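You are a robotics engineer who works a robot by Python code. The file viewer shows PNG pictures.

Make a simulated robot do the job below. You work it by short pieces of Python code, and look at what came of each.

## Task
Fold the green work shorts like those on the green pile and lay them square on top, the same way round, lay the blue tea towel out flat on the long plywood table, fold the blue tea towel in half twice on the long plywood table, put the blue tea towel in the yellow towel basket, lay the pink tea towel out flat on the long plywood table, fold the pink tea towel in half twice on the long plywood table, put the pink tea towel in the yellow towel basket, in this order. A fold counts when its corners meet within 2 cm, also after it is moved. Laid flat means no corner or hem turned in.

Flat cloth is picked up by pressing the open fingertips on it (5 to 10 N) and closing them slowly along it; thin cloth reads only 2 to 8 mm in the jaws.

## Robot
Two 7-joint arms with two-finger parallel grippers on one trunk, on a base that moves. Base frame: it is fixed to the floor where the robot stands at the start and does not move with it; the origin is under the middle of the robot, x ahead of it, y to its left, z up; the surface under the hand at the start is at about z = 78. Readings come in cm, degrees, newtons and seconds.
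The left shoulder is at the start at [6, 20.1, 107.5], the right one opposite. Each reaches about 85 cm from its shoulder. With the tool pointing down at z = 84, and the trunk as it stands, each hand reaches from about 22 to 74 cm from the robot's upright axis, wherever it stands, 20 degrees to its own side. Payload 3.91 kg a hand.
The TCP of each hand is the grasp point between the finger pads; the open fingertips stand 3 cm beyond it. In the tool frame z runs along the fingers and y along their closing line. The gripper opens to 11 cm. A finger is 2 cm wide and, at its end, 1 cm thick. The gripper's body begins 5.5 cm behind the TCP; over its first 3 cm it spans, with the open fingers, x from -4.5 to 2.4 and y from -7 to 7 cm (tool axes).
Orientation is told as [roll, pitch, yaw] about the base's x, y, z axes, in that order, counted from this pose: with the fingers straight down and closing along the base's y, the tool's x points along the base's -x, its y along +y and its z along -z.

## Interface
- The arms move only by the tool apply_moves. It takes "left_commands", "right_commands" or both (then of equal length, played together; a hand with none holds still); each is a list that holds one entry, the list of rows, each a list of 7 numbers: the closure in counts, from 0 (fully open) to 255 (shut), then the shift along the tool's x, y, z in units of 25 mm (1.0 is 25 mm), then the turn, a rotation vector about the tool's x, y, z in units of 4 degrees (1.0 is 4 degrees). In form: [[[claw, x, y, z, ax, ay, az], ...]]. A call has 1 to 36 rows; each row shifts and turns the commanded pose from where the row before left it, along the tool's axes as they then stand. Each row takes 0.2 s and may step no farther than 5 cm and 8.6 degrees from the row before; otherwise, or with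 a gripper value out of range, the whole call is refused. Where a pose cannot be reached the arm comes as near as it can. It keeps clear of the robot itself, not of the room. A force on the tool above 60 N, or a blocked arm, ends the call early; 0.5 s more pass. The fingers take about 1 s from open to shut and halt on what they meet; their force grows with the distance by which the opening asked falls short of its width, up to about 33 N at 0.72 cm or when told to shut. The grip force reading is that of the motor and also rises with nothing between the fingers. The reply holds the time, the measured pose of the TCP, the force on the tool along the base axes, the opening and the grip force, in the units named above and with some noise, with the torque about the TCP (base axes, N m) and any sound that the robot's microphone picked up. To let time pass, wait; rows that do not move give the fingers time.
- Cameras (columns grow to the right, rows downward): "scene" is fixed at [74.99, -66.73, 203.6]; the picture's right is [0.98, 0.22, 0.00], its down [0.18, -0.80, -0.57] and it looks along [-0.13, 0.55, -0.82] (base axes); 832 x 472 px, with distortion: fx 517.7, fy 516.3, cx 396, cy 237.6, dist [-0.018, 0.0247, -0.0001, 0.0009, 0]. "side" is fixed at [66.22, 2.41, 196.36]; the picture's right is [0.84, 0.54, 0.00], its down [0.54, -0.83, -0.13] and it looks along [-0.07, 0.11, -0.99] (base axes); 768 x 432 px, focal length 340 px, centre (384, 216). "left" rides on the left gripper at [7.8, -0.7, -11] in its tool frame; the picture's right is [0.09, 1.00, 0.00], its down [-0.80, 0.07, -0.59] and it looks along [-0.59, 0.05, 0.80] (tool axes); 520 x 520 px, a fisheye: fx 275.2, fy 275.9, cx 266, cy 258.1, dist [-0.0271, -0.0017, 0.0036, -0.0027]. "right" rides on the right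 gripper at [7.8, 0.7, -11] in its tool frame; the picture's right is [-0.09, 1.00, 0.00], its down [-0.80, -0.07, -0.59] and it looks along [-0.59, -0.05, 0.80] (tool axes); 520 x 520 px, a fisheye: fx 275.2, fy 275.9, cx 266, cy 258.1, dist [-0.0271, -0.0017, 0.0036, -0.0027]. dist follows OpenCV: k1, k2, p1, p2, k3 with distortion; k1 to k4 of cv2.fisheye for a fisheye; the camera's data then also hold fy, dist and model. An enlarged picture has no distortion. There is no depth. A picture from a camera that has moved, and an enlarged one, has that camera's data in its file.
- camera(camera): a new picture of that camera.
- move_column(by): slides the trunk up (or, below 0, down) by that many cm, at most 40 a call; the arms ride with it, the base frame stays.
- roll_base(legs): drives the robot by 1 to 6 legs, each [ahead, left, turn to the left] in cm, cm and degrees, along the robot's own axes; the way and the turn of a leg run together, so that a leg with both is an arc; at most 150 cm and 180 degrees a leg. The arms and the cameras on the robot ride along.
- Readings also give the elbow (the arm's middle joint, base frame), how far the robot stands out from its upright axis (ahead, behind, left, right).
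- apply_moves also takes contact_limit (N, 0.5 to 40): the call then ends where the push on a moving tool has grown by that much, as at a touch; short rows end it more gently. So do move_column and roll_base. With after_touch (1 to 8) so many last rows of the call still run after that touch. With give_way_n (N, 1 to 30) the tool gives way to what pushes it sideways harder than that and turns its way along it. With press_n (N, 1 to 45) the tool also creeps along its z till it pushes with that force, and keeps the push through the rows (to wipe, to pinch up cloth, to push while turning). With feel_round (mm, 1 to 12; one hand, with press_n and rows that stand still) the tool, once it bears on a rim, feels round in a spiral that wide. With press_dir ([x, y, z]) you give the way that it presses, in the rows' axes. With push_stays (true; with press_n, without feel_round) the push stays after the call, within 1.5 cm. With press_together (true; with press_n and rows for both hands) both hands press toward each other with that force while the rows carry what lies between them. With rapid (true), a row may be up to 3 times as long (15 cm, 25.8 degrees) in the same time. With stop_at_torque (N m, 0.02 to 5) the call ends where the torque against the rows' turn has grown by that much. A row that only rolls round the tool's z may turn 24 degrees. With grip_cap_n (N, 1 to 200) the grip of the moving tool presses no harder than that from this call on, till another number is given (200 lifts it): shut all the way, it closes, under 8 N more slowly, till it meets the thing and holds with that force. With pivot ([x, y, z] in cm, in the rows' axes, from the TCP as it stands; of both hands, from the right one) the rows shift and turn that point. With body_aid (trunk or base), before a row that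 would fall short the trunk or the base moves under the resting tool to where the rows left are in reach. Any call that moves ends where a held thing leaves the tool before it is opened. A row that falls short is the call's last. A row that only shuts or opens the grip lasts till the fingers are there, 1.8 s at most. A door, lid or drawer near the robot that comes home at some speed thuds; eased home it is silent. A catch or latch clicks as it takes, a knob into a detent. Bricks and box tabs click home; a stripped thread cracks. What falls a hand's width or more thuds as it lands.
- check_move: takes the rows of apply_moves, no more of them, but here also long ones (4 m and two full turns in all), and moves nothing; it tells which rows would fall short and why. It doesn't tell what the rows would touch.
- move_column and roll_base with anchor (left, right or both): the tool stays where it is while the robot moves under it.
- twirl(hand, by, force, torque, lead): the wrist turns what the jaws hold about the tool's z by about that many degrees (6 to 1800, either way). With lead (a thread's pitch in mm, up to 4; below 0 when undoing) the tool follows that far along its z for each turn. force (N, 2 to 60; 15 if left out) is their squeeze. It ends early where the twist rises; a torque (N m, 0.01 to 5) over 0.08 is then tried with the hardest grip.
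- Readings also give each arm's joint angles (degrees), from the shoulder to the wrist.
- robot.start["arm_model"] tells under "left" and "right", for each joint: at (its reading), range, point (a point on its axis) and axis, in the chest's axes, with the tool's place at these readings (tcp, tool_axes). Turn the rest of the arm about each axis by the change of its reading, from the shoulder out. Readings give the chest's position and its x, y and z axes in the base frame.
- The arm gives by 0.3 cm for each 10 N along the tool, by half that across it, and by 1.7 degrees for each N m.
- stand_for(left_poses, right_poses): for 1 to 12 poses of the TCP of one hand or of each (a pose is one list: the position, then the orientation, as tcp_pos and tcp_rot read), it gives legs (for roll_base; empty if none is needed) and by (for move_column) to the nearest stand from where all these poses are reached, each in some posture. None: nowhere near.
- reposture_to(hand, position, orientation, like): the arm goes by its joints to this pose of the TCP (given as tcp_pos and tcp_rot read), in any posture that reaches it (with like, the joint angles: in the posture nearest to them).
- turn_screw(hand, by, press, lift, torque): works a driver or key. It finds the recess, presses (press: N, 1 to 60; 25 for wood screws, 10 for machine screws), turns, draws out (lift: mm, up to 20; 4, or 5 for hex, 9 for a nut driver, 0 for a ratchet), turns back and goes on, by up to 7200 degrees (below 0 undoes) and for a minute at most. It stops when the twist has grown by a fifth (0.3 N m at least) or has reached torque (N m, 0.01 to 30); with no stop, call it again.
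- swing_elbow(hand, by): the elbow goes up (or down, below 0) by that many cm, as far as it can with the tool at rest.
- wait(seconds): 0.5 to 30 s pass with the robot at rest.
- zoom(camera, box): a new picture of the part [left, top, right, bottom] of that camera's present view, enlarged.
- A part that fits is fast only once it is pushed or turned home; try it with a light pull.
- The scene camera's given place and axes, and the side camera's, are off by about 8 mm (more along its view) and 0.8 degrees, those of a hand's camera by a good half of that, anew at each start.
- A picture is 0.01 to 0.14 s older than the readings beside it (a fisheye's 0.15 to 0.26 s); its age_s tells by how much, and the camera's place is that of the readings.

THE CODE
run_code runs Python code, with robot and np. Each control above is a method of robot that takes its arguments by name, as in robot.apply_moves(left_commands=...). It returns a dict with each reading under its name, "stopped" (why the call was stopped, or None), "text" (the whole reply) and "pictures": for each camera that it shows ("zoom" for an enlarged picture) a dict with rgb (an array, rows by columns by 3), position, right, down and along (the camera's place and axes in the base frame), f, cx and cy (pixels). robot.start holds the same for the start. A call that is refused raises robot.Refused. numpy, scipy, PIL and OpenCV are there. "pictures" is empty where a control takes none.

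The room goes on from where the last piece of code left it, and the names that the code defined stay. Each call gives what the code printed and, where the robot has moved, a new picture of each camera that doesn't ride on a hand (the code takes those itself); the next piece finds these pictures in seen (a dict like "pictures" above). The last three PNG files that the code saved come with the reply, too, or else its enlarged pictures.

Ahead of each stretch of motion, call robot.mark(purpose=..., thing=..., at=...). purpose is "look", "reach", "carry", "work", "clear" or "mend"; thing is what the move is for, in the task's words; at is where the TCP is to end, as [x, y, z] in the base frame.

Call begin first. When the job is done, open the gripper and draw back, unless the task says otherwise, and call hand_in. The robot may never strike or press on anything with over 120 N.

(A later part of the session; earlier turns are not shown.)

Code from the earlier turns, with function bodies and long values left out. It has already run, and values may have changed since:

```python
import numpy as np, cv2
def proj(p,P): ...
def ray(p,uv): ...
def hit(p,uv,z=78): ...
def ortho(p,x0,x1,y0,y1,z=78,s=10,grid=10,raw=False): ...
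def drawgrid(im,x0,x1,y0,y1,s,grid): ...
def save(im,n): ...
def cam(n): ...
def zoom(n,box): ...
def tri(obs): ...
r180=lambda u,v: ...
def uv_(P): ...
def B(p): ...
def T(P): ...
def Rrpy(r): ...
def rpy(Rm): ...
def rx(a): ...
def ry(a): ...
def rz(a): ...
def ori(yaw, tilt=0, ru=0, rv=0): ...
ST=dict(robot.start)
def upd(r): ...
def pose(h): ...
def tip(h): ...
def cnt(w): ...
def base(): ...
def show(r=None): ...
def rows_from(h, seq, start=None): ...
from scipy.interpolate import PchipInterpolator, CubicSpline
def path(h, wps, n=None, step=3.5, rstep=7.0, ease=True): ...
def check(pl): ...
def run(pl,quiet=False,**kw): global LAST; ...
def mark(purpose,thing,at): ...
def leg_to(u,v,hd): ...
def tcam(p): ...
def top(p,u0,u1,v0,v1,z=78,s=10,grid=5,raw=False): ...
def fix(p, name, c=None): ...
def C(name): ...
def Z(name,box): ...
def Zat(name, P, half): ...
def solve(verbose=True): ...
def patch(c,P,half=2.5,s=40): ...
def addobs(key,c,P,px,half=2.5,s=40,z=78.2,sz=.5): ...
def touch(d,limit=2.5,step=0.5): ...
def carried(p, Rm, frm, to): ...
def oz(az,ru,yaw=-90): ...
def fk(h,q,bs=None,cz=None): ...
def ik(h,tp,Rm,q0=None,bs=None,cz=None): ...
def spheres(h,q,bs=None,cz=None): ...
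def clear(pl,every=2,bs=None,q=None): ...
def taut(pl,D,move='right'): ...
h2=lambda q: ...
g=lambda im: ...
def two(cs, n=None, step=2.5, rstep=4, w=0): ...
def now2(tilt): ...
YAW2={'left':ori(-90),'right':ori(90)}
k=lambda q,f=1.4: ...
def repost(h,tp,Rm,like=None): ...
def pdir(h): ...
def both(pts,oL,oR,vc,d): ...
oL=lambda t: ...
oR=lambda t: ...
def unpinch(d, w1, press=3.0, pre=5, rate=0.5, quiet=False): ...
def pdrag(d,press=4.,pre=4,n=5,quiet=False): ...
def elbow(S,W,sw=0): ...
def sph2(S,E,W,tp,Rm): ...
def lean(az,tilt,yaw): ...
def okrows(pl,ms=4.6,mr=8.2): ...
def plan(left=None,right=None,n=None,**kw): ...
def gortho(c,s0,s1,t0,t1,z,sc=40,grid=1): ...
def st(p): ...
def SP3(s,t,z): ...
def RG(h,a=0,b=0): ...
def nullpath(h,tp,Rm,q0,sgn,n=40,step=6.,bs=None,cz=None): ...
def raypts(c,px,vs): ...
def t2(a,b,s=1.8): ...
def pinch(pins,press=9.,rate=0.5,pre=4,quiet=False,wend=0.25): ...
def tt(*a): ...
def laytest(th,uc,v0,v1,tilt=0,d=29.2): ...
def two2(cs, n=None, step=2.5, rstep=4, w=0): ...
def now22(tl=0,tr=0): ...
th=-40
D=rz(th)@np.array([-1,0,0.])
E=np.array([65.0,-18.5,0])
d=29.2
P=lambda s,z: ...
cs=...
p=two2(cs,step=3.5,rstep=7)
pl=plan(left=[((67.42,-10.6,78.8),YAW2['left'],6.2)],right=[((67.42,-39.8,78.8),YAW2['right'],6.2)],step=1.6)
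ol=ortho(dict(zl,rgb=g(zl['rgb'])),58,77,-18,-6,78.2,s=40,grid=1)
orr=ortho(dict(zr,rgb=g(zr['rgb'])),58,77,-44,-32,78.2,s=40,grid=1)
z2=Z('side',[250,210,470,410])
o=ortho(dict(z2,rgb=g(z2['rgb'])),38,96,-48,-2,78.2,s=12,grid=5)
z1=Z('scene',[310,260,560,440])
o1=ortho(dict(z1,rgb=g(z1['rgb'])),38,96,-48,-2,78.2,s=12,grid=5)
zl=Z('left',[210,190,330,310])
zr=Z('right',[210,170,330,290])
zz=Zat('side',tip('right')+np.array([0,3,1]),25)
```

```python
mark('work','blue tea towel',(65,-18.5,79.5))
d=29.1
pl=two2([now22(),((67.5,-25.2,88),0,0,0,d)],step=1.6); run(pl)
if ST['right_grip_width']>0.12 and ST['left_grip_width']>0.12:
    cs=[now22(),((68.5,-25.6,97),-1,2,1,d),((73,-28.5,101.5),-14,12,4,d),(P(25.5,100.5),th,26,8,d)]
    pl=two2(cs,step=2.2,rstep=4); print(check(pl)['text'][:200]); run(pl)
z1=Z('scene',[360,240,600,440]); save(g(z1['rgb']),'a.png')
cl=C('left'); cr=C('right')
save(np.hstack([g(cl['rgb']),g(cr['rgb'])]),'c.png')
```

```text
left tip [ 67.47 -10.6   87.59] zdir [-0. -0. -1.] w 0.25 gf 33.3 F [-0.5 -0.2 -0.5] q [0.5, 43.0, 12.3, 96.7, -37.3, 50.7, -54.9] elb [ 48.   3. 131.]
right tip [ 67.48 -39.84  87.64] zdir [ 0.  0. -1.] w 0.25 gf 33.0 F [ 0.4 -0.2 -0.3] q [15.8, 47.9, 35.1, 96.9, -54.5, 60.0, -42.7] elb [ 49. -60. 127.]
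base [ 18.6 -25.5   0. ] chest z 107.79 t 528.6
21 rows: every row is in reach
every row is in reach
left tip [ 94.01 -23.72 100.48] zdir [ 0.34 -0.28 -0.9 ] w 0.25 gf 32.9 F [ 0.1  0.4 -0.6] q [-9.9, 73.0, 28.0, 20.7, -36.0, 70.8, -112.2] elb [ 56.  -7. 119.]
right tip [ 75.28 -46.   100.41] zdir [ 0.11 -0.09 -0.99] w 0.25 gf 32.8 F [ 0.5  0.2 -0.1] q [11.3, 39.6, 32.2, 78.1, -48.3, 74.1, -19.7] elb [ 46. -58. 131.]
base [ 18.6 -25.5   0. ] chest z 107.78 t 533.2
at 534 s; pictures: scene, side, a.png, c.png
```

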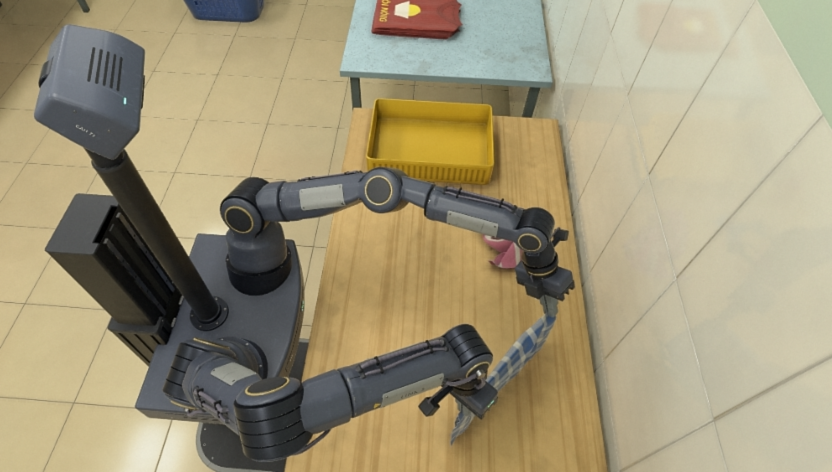

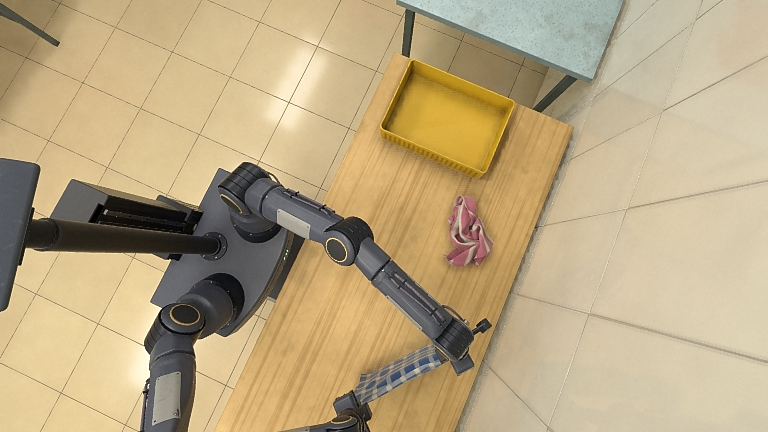

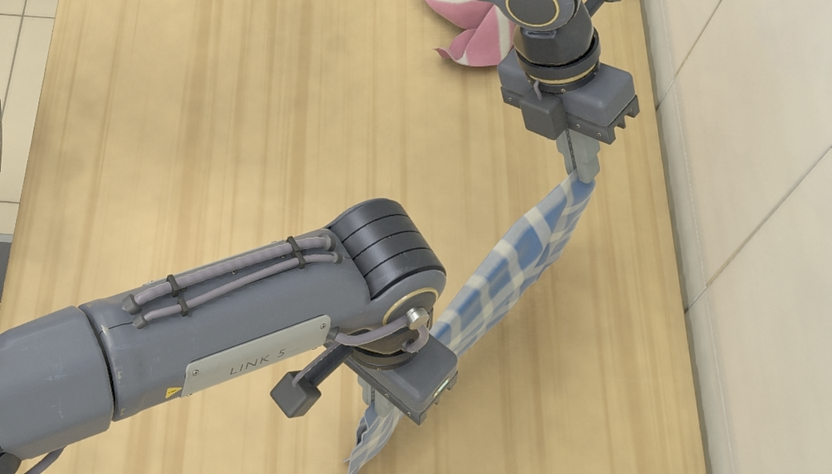

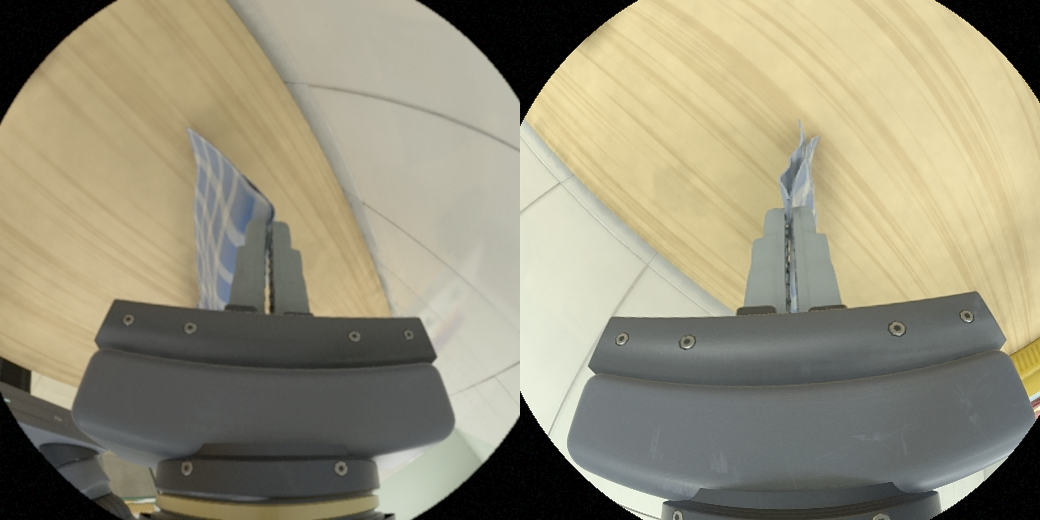

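```python
cs=[now22(26,8),(P(22.0,97),th,23,6,d),(P(11,88),th,10,2,d),(P(0,79.6),th,0,0,d)]
pl=two2(cs,step=1.6,rstep=3); print(check(pl)['text'][:200]); run(pl)
def rorth(c,O,az,s0,s1,t0,t1,z,sc=14,grid=5):
    # view in a frame turned by az about O: s along Rz(az)*u (up in the picture), t along Rz(az)*v (left)
    import cv2
    ss=np.arange(s1,s0,-1/sc); ts=np.arange(t1,t0,-1/sc); Tt,Ss=np.meshgrid(ts,ss); Rz=rz(az)
    Pp=np.array([O[0],O[1],z])+Ss[...,None]*Rz[:,0]+Tt[...,None]*Rz[:,1]
    px=np.asarray(proj(c,Pp.reshape(-1,3))).reshape(len(ss),len(ts),2).astype(np.float32)
    im=cv2.remap(np.ascontiguousarray(g(c['rgb'])),px[...,0],px[...,1],cv2.INTER_CUBIC); ov=im.copy()
    for a in np.arange(np.ceil(s0/grid)*grid,s1,grid): y=int(round((s1-a)*sc)); cv2.line(ov,(0,y),(im.shape[1],y),(255,255,255),1)
    for a in np.arange(np.ceil(t0/grid)*grid,t1,grid): x=int(round((t1-a)*sc)); cv2.line(ov,(x,0),(x,im.shape[0]),(255,255,255),1)
    im=cv2.addWeighted(im,.7,ov,.3,0)
    for a in np.arange(np.ceil(s0/grid)*grid,s1,grid): cv2.putText(im,'%g'%a,(1,int(round((s1-a)*sc))+12),cv2.FONT_HERSHEY_SIMPLEX,.4,(255,0,0),1,cv2.LINE_AA)
    for a in np.arange(np.ceil(t0/grid)*grid,t1,grid): cv2.putText(im,'%g'%a,(int(round((t1-a)*sc))+2,12),cv2.FONT_HERSHEY_SIMPLEX,.4,(255,0,0),1,cv2.LINE_AA)
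    return im
z2=Z('side',[260,210,480,410]); z1=Z('scene',[330,260,560,450])
try:
    save(np.hstack([rorth(z2,E,th,-6,28,-20,20,78.3),rorth(z1,E,th,-6,28,-20,20,78.3)]),'a.png')
except Exception as e: print(e); save(g(z2['rgb']),'a.png')
cl=C('left'); cr=C('right')
save(np.hstack([g(cl['rgb']),g(cr['rgb'])]),'c.png')
```

```text
23 rows: every row is in reach
every row is in reach
left tip [74.37 -7.23 79.57] zdir [ 0.  0. -1.] w 0.25 gf 33.2 F [ 0.1 -0.  -0.4] q [9.3, 58.9, 15.8, 80.0, -45.1, 51.3, -99.4] elb [ 53.   5. 123.]
right tip [ 55.59 -29.56  79.69] zdir [-0.01  0.   -1.  ] w 0.25 gf 32.9 F [ 0.1 -0.4 -0.2] q [-4.5, 55.2, 22.5, 114.7, -65.4, 41.4, 30.3] elb [ 52. -50. 127.]
base [ 18.6 -25.5   0. ] chest z 107.8 t 539.9
at 540 s; pictures: scene, side, a.png, c.png
```

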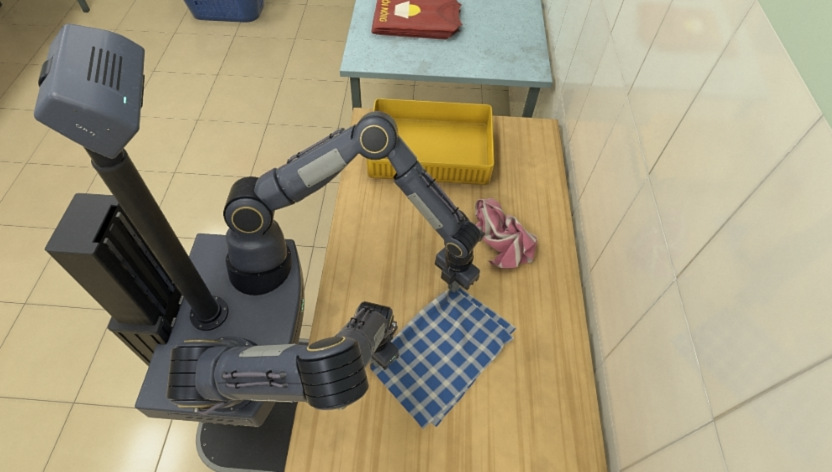

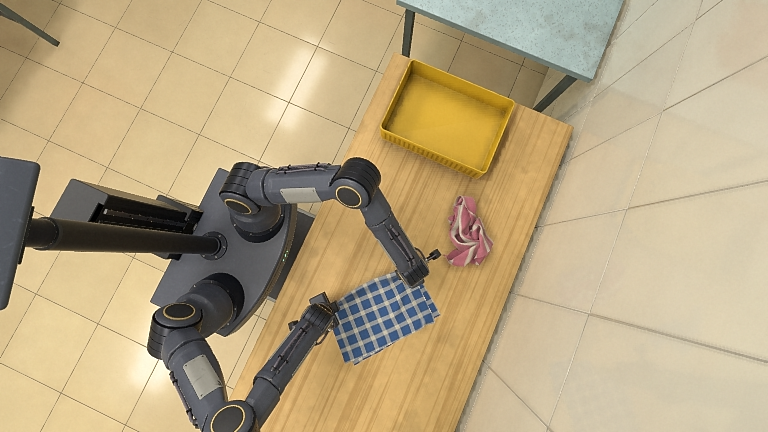

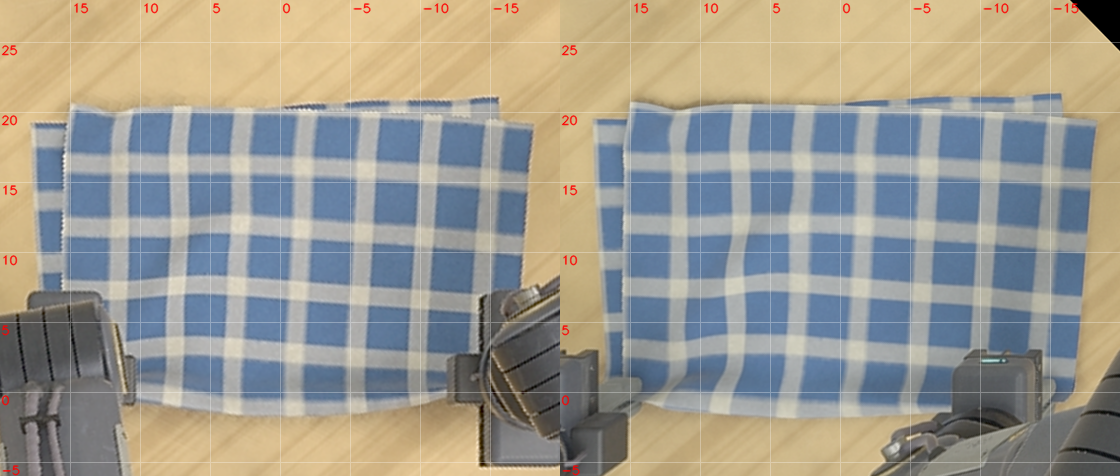

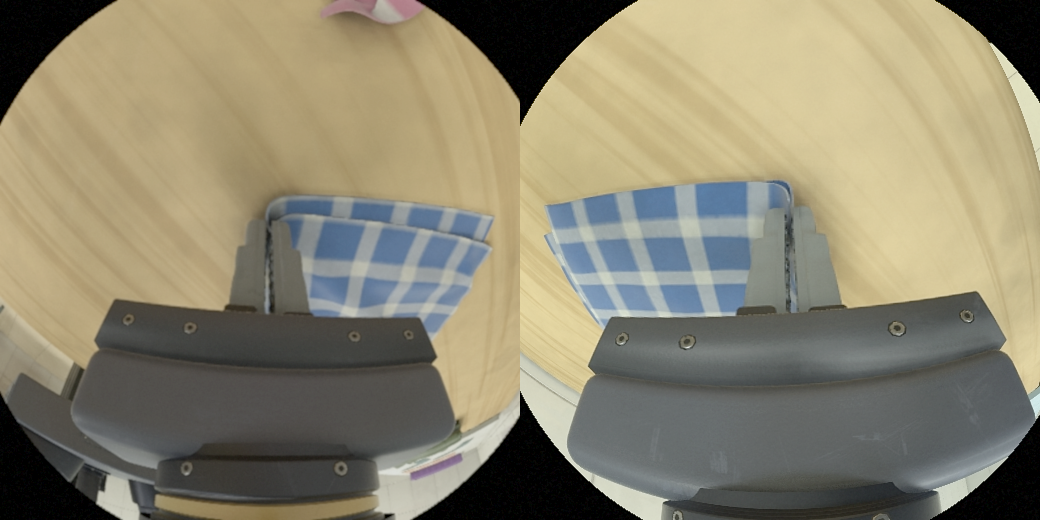

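```python
zl=Z('left',[230,140,410,320]); zr=Z('right',[150,130,330,310])
save(np.hstack([g(zl['rgb']),g(zr['rgb'])]),'c.png')
zz=Zat('scene',tip('left')+np.array([0,-3,0]),35); save(g(zz['rgb']),'a.png')
ol=rorth(cl,E,th,-6,24,6,22,78.3,sc=28,grid=2); orr=rorth(cr,E,th,-6,24,-22,-6,78.3,sc=28,grid=2)
save(np.hstack([ol,orr]),'b.png')
```

```text
at 540 s; pictures: c.png, a.png, b.png
```

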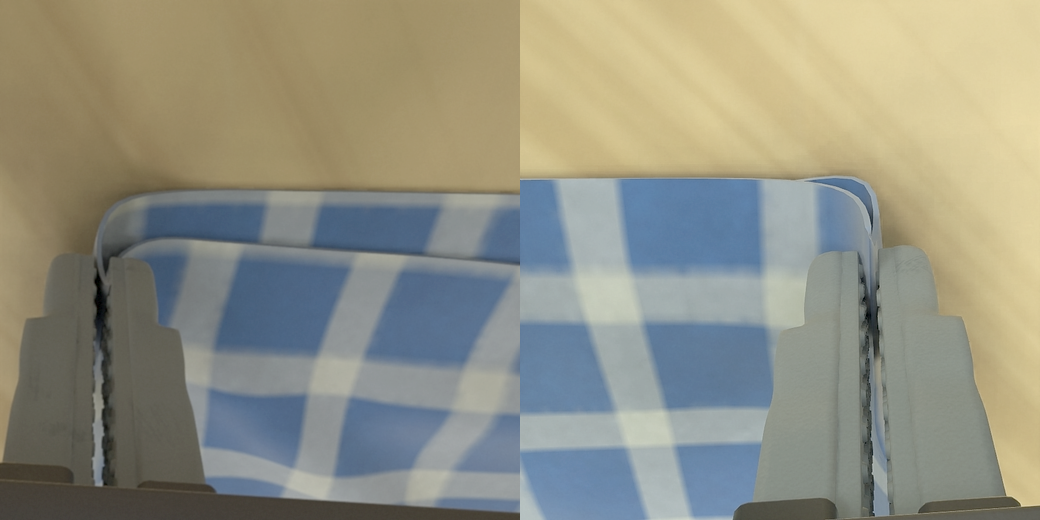

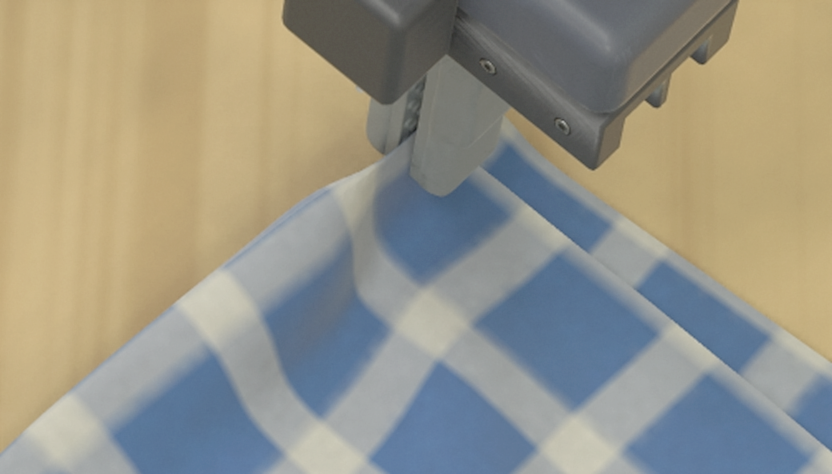

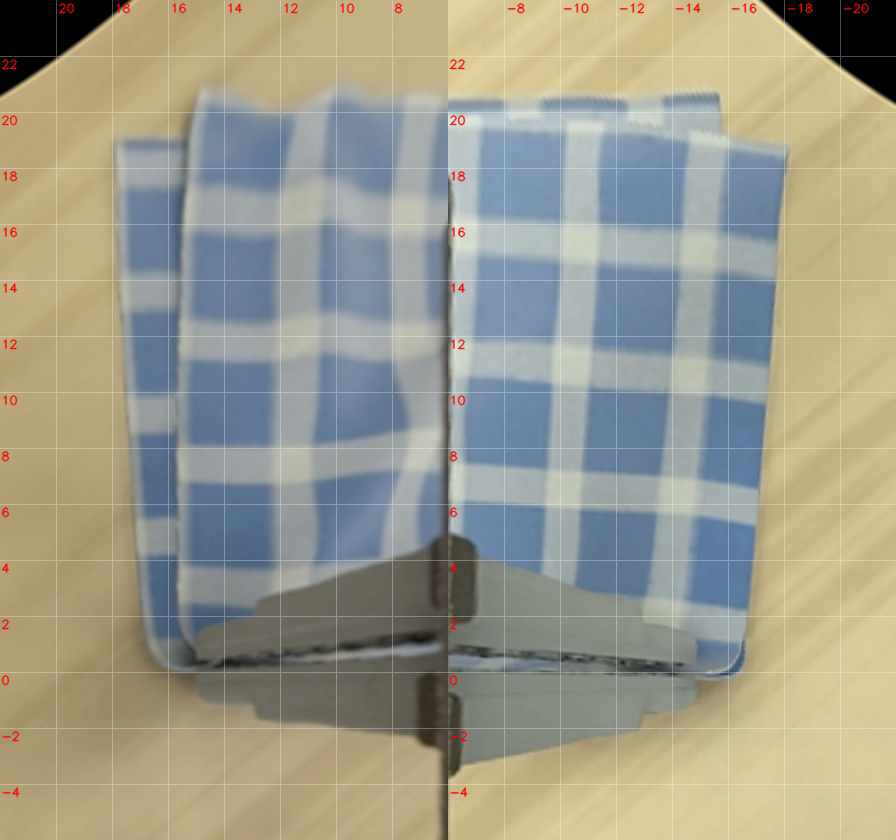

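```python
def sweep(hands,Dv,dz=-0.3,w=2.0,L=4.2,up=3.5):
    pl={}
    for h in hands:
        p=tip(h); Rm=pose(h)[1]; zz=np.array([0,0,1.])
        seq=[(0,dz*.5),(0.1,dz),(0.3,dz),(0.7,dz),(1.4,dz),(2.3,dz),(L-1.0,dz),(L-.3,dz+.3),(L,dz+1.3),(L,dz+up*.75),(L,dz+up)]
        pl[h]=[(p+np.asarray(Dv)*a+zz*b,Rm,w) for a,b in seq]
    return run(pl)
mark('clear','blue tea towel',E+D*4.2+np.array([0,0,83]))
sweep(('left','right'),D)
def look2(O,az,s0=-8,s1=26,t0=-21,t1=21,z=78.3,sc=13):
    Rz=rz(az); cen=np.array([O[0],O[1],z])+Rz[:,0]*(s0+s1)/2+Rz[:,1]*(t0+t1)/2; r=np.hypot(s1-s0,t1-t0)/2
    a=Zat('side',cen,int(r*340/118*0.85*1.78)); b=Zat('scene',cen,int(r*517/135*0.8*1.76))
    return np.hstack([rorth(a,O,az,s0,s1,t0,t1,z,sc),rorth(b,O,az,s0,s1,t0,t1,z,sc)])
z2=Z('side',[260,210,480,410]); z1=Z('scene',[330,260,560,450])
save(np.hstack([rorth(z2,E,th,-8,26,-20,20,78.3),rorth(z1,E,th,-8,26,-20,20,78.3)]),'a.png')
cl=C('left'); cr=C('right')
save(np.hstack([rorth(cl,E,th,-8,24,4,22,78.3,sc=25,grid=2),rorth(cr,E,th,-8,24,-22,-4,78.3,sc=25,grid=2)]),'b.png')
save(np.hstack([g(cl['rgb']),g(cr['rgb'])]),'c.png')
```

```text
left tip [71.13 -4.5  82.8 ] zdir [ 0. -0. -1.] w 1.95 gf 0.3 F [-0.  -0.2  0. ] q [12.3, 50.3, 16.4, 89.0, -44.2, 50.5, -100.4] elb [ 50.   7. 126.]
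right tip [ 52.36 -26.81  82.87] zdir [-0.  0. -1.] w 1.95 gf 0.0 F [ 0.1 -0.  -0.2] q [-10.3, 51.6, 25.4, 118.5, -61.8, 43.2, 35.8] elb [ 51. -48. 129.]
base [ 18.6 -25.5   0. ] chest z 107.8 t 542.7
at 543 s; pictures: scene, side, a.png, b.png, c.png
```

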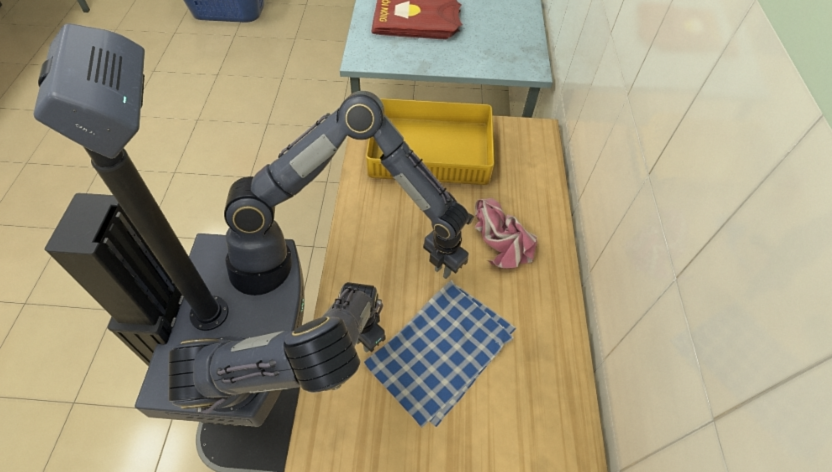

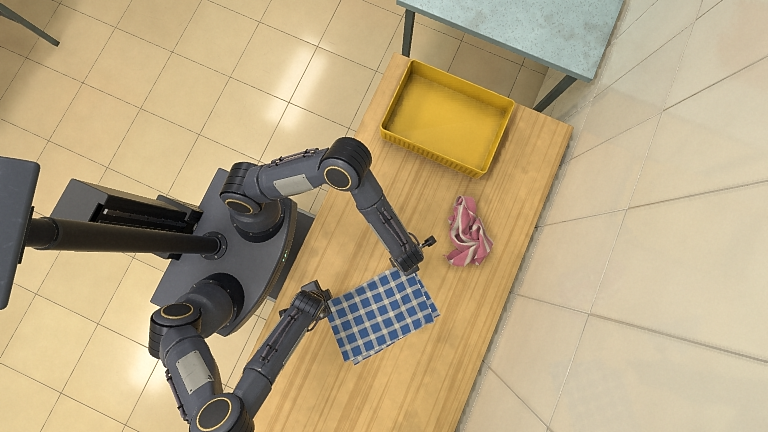

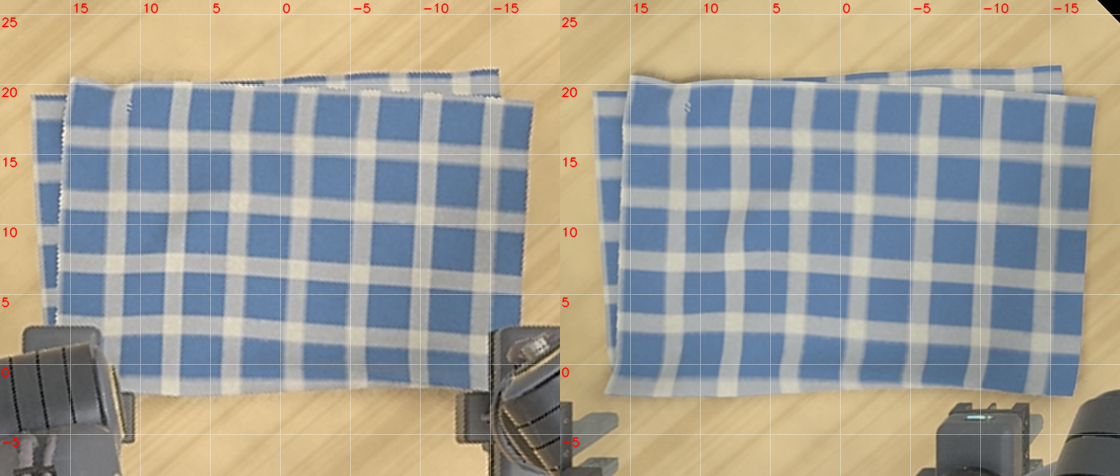

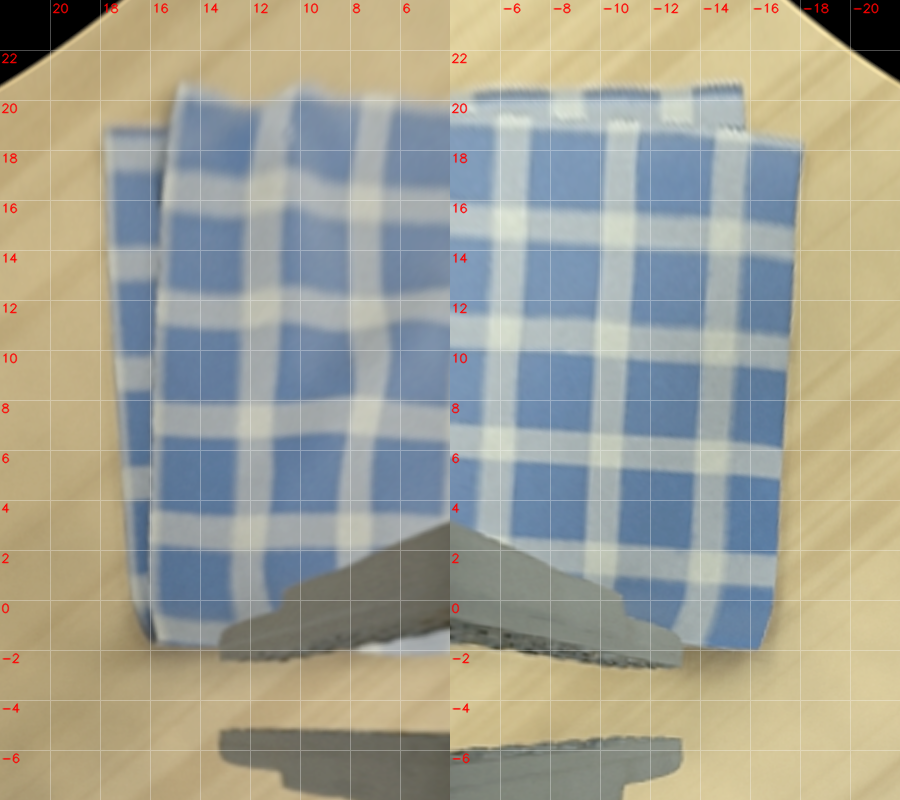

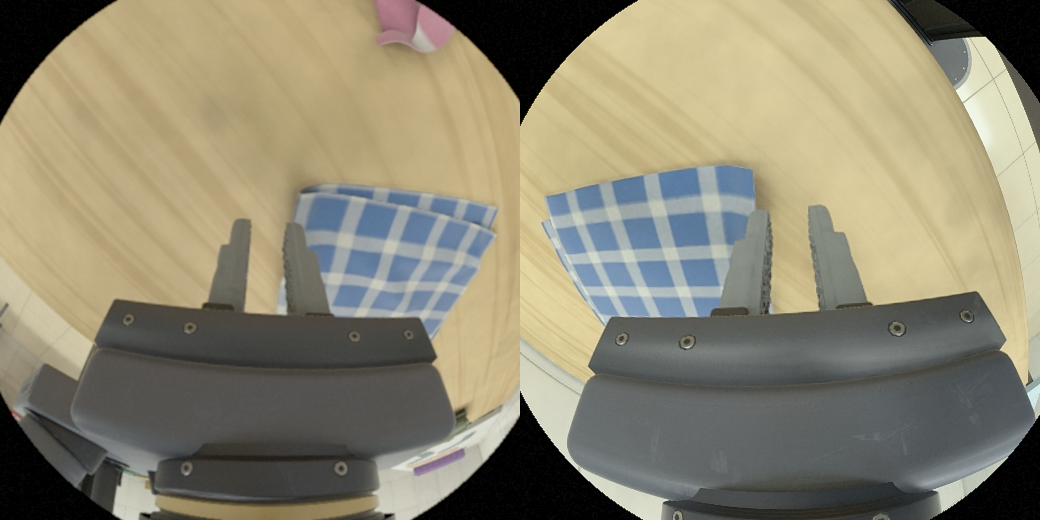

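```python
SR=lambda s,t,z,O=None,az=None: np.array([*(E if O is None else O)[:2],0])+rz(th if az is None else az)@np.array([s,t,0.])+np.array([0,0,z])
mark('mend','blue tea towel',SR(18.3,11.5,78.4))
RL=rz(th)@ry(-12)@YAW2['left']; RR=rz(th)@ry(-12)@YAW2['right']
pl=plan(left=[(SR(7,13,84),None,0.0),(SR(18.2,11.3,80.3),RL,0.0)],right=[(SR(8,-14.5,84),None,0.0),(SR(21.4,-14.2,80.0),RR,0.0)],step=2.2)
print(check(pl)['text'][:200]); run(pl)
cl=C('left'); cr=Z('right',[160,100,380,320])
save(np.hstack([rorth(cl,E,th,10,26,6,21,78.35,sc=36,grid=1),rorth(cr,E,th,10,26,-21,-8,78.25,sc=36,grid=1)]),'b.png')
save(np.hstack([g(cl['rgb']),g(cr['rgb'])]),'c.png')
```

```text
14 rows: every row is in reach
every row is in reach
left tip [ 86.22 -21.62  80.18] zdir [ 0.16 -0.13 -0.98] w 0.0 gf 25.7 F [-0.2  0.  -0.1] q [-2.9, 76.9, 20.2, 48.1, -41.5, 54.9, -101.3] elb [ 57.  -4. 116.]
right tip [ 72.22 -43.25  79.85] zdir [ 0.16 -0.14 -0.98] w 0.0 gf 25.7 F [0.5 0.1 0.1] q [8.4, 55.5, 18.4, 94.1, -69.0, 46.7, 6.0] elb [ 52. -56. 124.]
base [ 18.6 -25.5   0. ] chest z 107.87 t 546.1
at 546 s; pictures: scene, side, b.png, c.png
```

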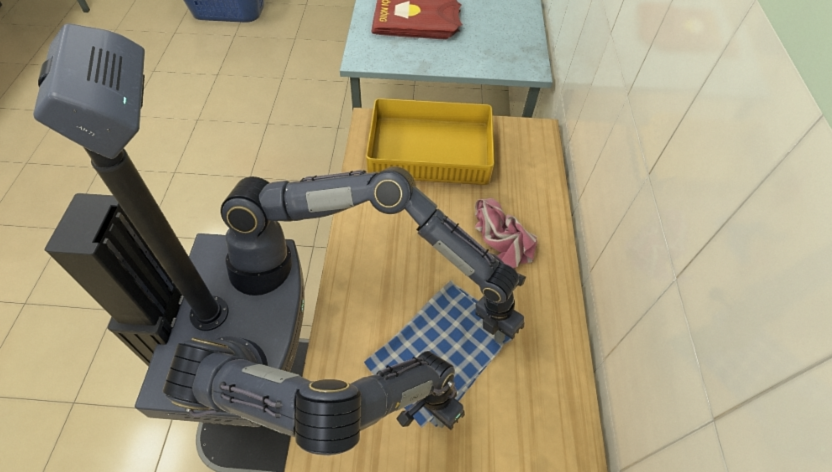

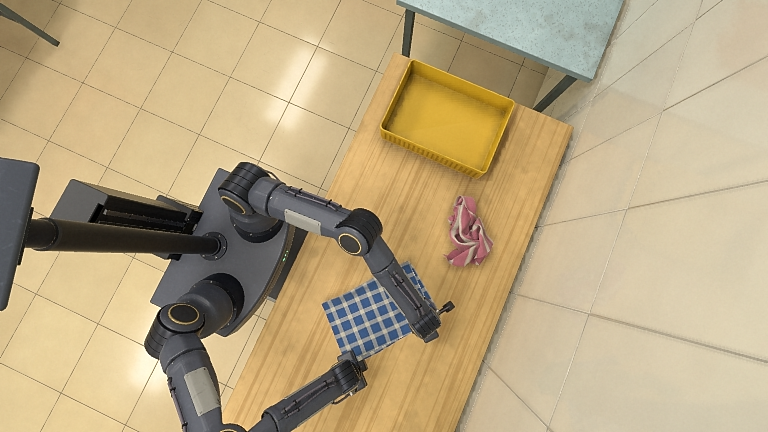

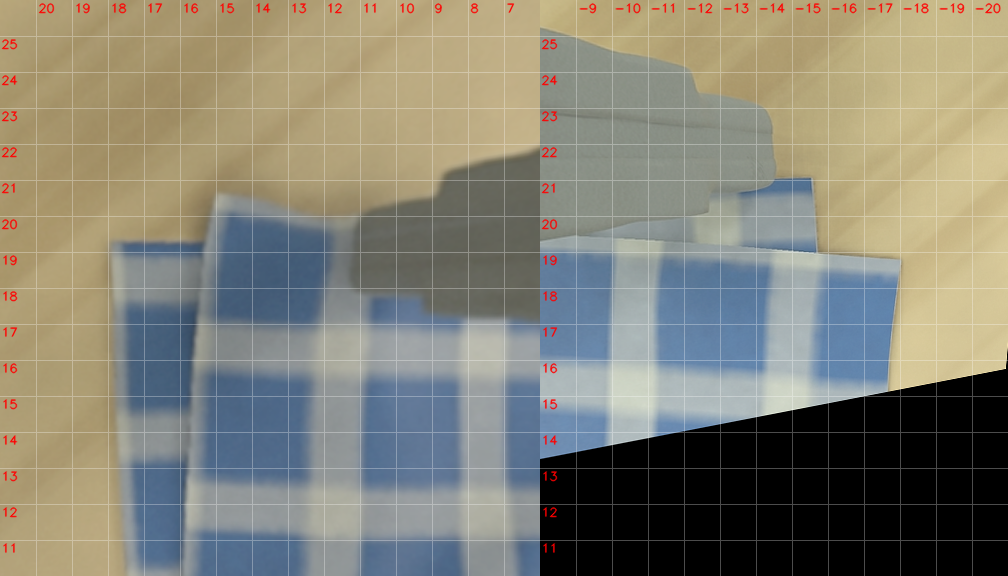

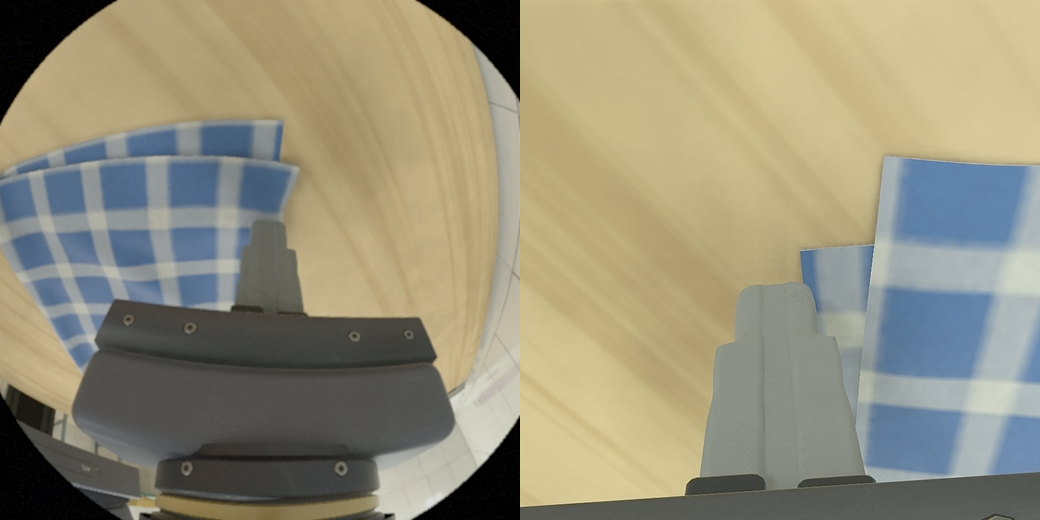

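```python
pl=plan(left=[(SR(18.3,11.3,79.1),RL,0.0)],right=[(SR(21.2,-14.3,78.85),RR,0.0)],step=0.7); run(pl,quiet=True)
touch({'left':SR(18.3,11.3,78.2),'right':SR(21.2,-14.3,77.95)},limit=1.5,step=0.2)
dv=rz(th)@np.array([-0.85,2.6,0])
pdrag({'left':dv,'right':np.zeros(3)},press=2.5,pre=4,n=7)
cl=C('left'); cr=Z('right',[160,100,380,320])
save(np.hstack([rorth(cl,E,th,10,26,6,21,78.35,sc=36,grid=1),rorth(cr,E,th,10,26,-21,-8,78.25,sc=36,grid=1)]),'b.png')
save(np.hstack([g(cl['rgb']),g(cr['rgb'])]),'c.png')
z2=Z('side',[260,210,480,410]); z1=Z('scene',[330,260,560,450])
save(np.hstack([rorth(z2,E,th,-8,26,-20,20,78.3),rorth(z1,E,th,-8,26,-20,20,78.3)]),'a.png')
```

```text
STOPPED: stopped in row 5 (right hand): the force on the tool changed by as much as was asked; the commanded pose now lies on the row's line, as far along as the tool got
left tip [ 86.27 -21.56  78.6 ] zdir [ 0.16 -0.13 -0.98] w 0.0 gf 25.9 F [-0.4  0.2  0. ] q [-2.7, 78.6, 19.7, 47.2, -41.6, 53.8, -101.1] elb [ 58.  -4. 115.]
right tip [ 72.03 -43.1   78.38] zdir [ 0.16 -0.14 -0.98] w 0.0 gf 24.7 F [0.5 0.  0.9] q [8.1, 57.2, 17.1, 94.0, -70.4, 45.1, 7.6] elb [ 53. -56. 124.]
base [ 18.6 -25.5   0. ] chest z 107.87 t 549.7
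left tip [ 87.29 -19.08  78.45] zdir [ 0.16 -0.13 -0.98] w 0.0 gf 25.8 F [-0.8 -1.4  3. ] q [-0.4, 79.0, 20.2, 44.7, -41.0, 55.0, -104.9] elb [ 58.  -3. 114.]
right tip [ 72.02 -43.07  78.36] zdir [ 0.16 -0.13 -0.98] w 0.0 gf 25.6 F [1.  0.6 2.8] q [8.1, 57.3, 17.1, 94.0, -70.5, 45.0, 7.7] elb [ 53. -56. 124.]
base [ 18.6 -25.5   0. ] chest z 107.87 t 552.4
at 552 s; pictures: scene, side, b.png, c.png, a.png
```

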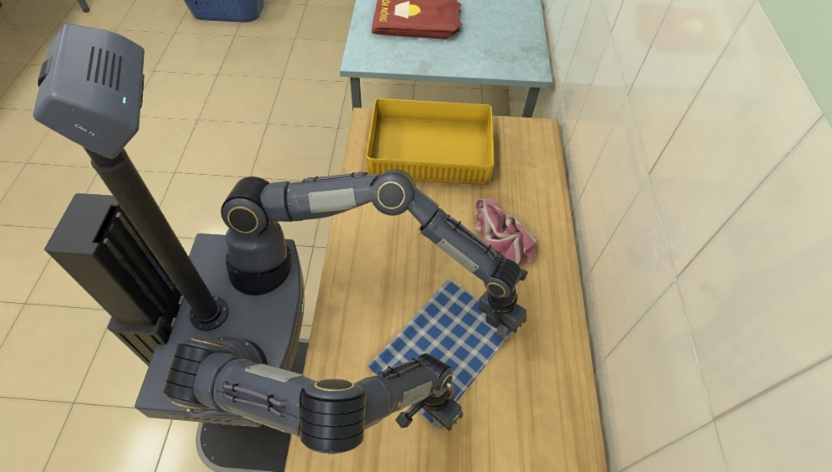

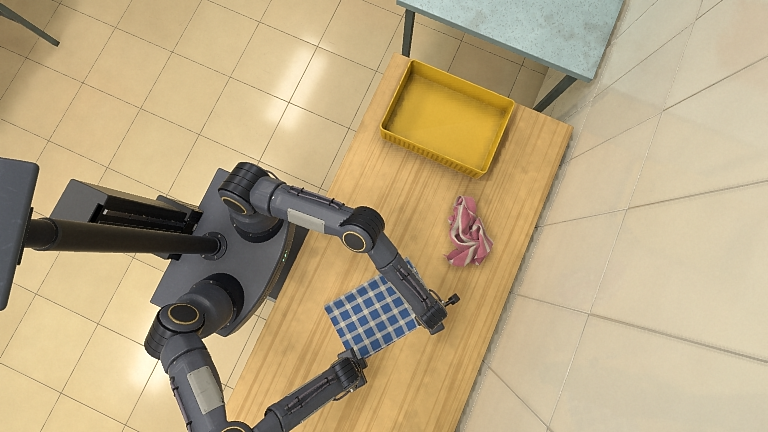

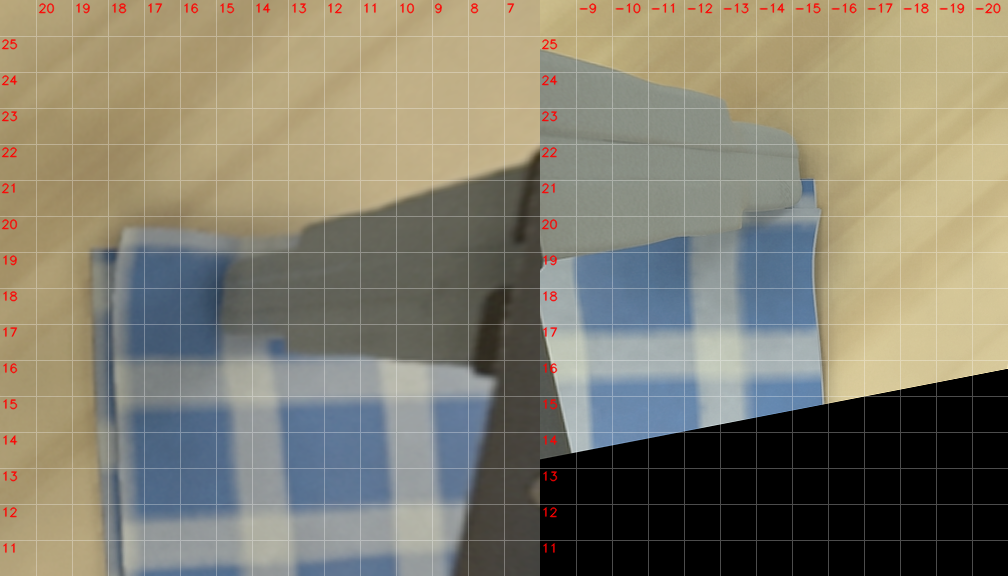

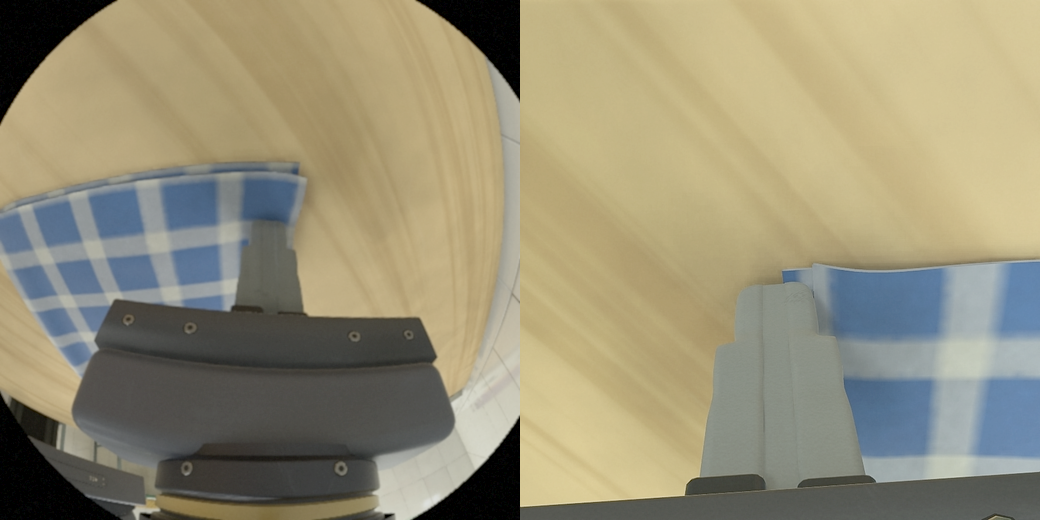

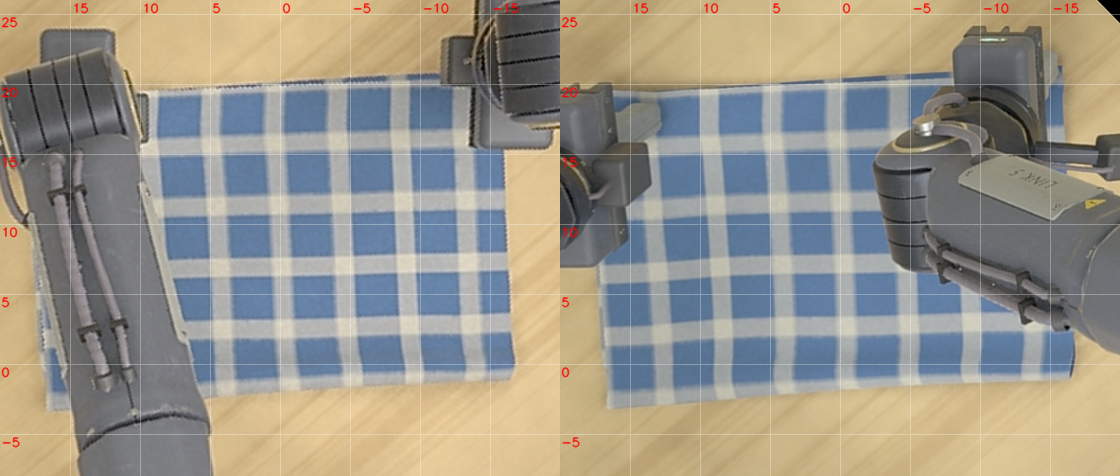

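```python
th2=th+3.3+90
mark('reach','blue tea towel',SR(9.2,0.6,84))
RL=rz(th2)@YAW2['left']; RR=rz(th2)@YAW2['right']
a=tip('left'); b_=tip('right')
pl=plan(left=[(a+np.array([0,0,2.5]),None,0.0),(SR(8,9,85.5),rz(th+45)@YAW2['left'],4.0),(SR(0.3,0.1,85),RL,6.4)],
        right=[(b_+np.array([0,0,2.5]),None,0.0),(SR(20.5,-8,85.5),rz(th+45)@YAW2['right'],4.0),(SR(18.2,1.1,85),RR,6.4)],step=2.2,rstep=6)
print(check(pl)['text'][:200]); q=clear(pl,2)
```

```text
19 rows: every row is in reach
every row is in reach
row, arm-arm gap, ik err [(0, 16.5, 0.0), (2, 16.2, 0.0), (4, 14.6, 0.0), (6, 12.3, 0.0), (8, 10.1, 0.0), (10, 8.3, 0.0), (12, 6.7, 0.0), (14, 5.7, 0.0), (16, 5.5, 0.0), (18, 5.9, 0.0)]
{'left': array([-20.,  49.,  -4.,  97., -24.,  42.,   0.]), 'right': array([   1.,   75.,   40.,   55.,  -61.,   76., -102.])}
at 552 s; pictures: scene, side
```

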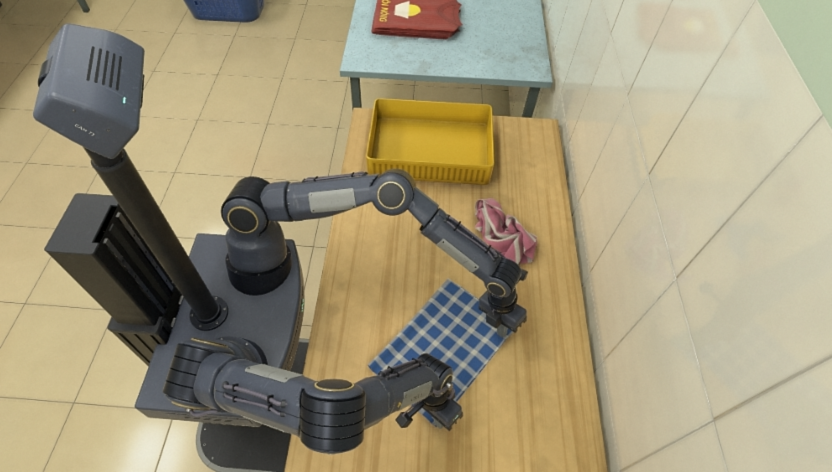

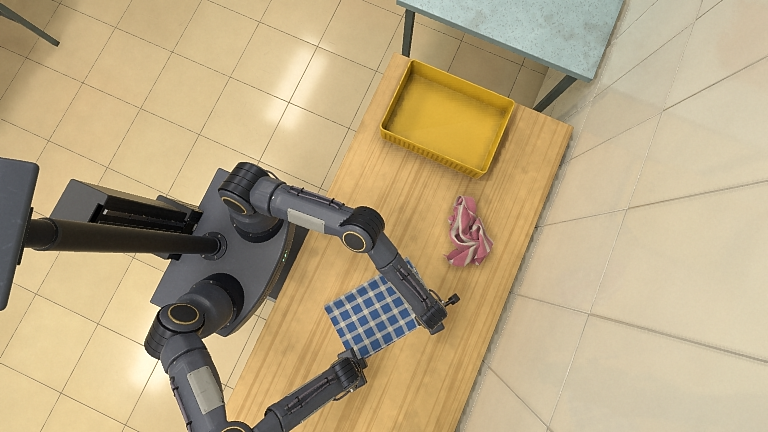

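```python
run(pl)
upd(robot.wait(seconds=1.0))
az1=th+3.3
z2=Z('side',[260,210,480,410]); z1=Z('scene',[330,260,560,450])
save(np.hstack([rorth(z2,E,az1,-8,26,-20,20,78.3),rorth(z1,E,az1,-8,26,-20,20,78.3)]),'a.png')
cl=C('left'); cr=C('right')
save(np.vstack([rorth(cr,E,az1,9,24,-20,20,78.35,sc=26,grid=2),rorth(cl,E,az1,-6,9,-20,20,78.35,sc=26,grid=2)]),'b.png')
```

```text
left tip [ 65.32 -18.43  84.9 ] zdir [ 0.  0. -1.] w 6.39 gf 0.1 F [-0.  -0.2 -0.2] q [-20.1, 48.8, -3.7, 98.4, -25.3, 41.6, 0.7] elb [ 48.  -6. 132.]
right tip [ 79.65 -29.36  84.92] zdir [-0.  0. -1.] w 6.35 gf 0.1 F [ 0.4 -0.2  0. ] q [1.3, 73.4, 39.4, 56.8, -60.0, 74.9, -101.7] elb [ 57. -50. 117.]
base [ 18.6 -25.5   0. ] chest z 107.82 t 556.7
at 558 s; pictures: scene, side, a.png, b.png
```

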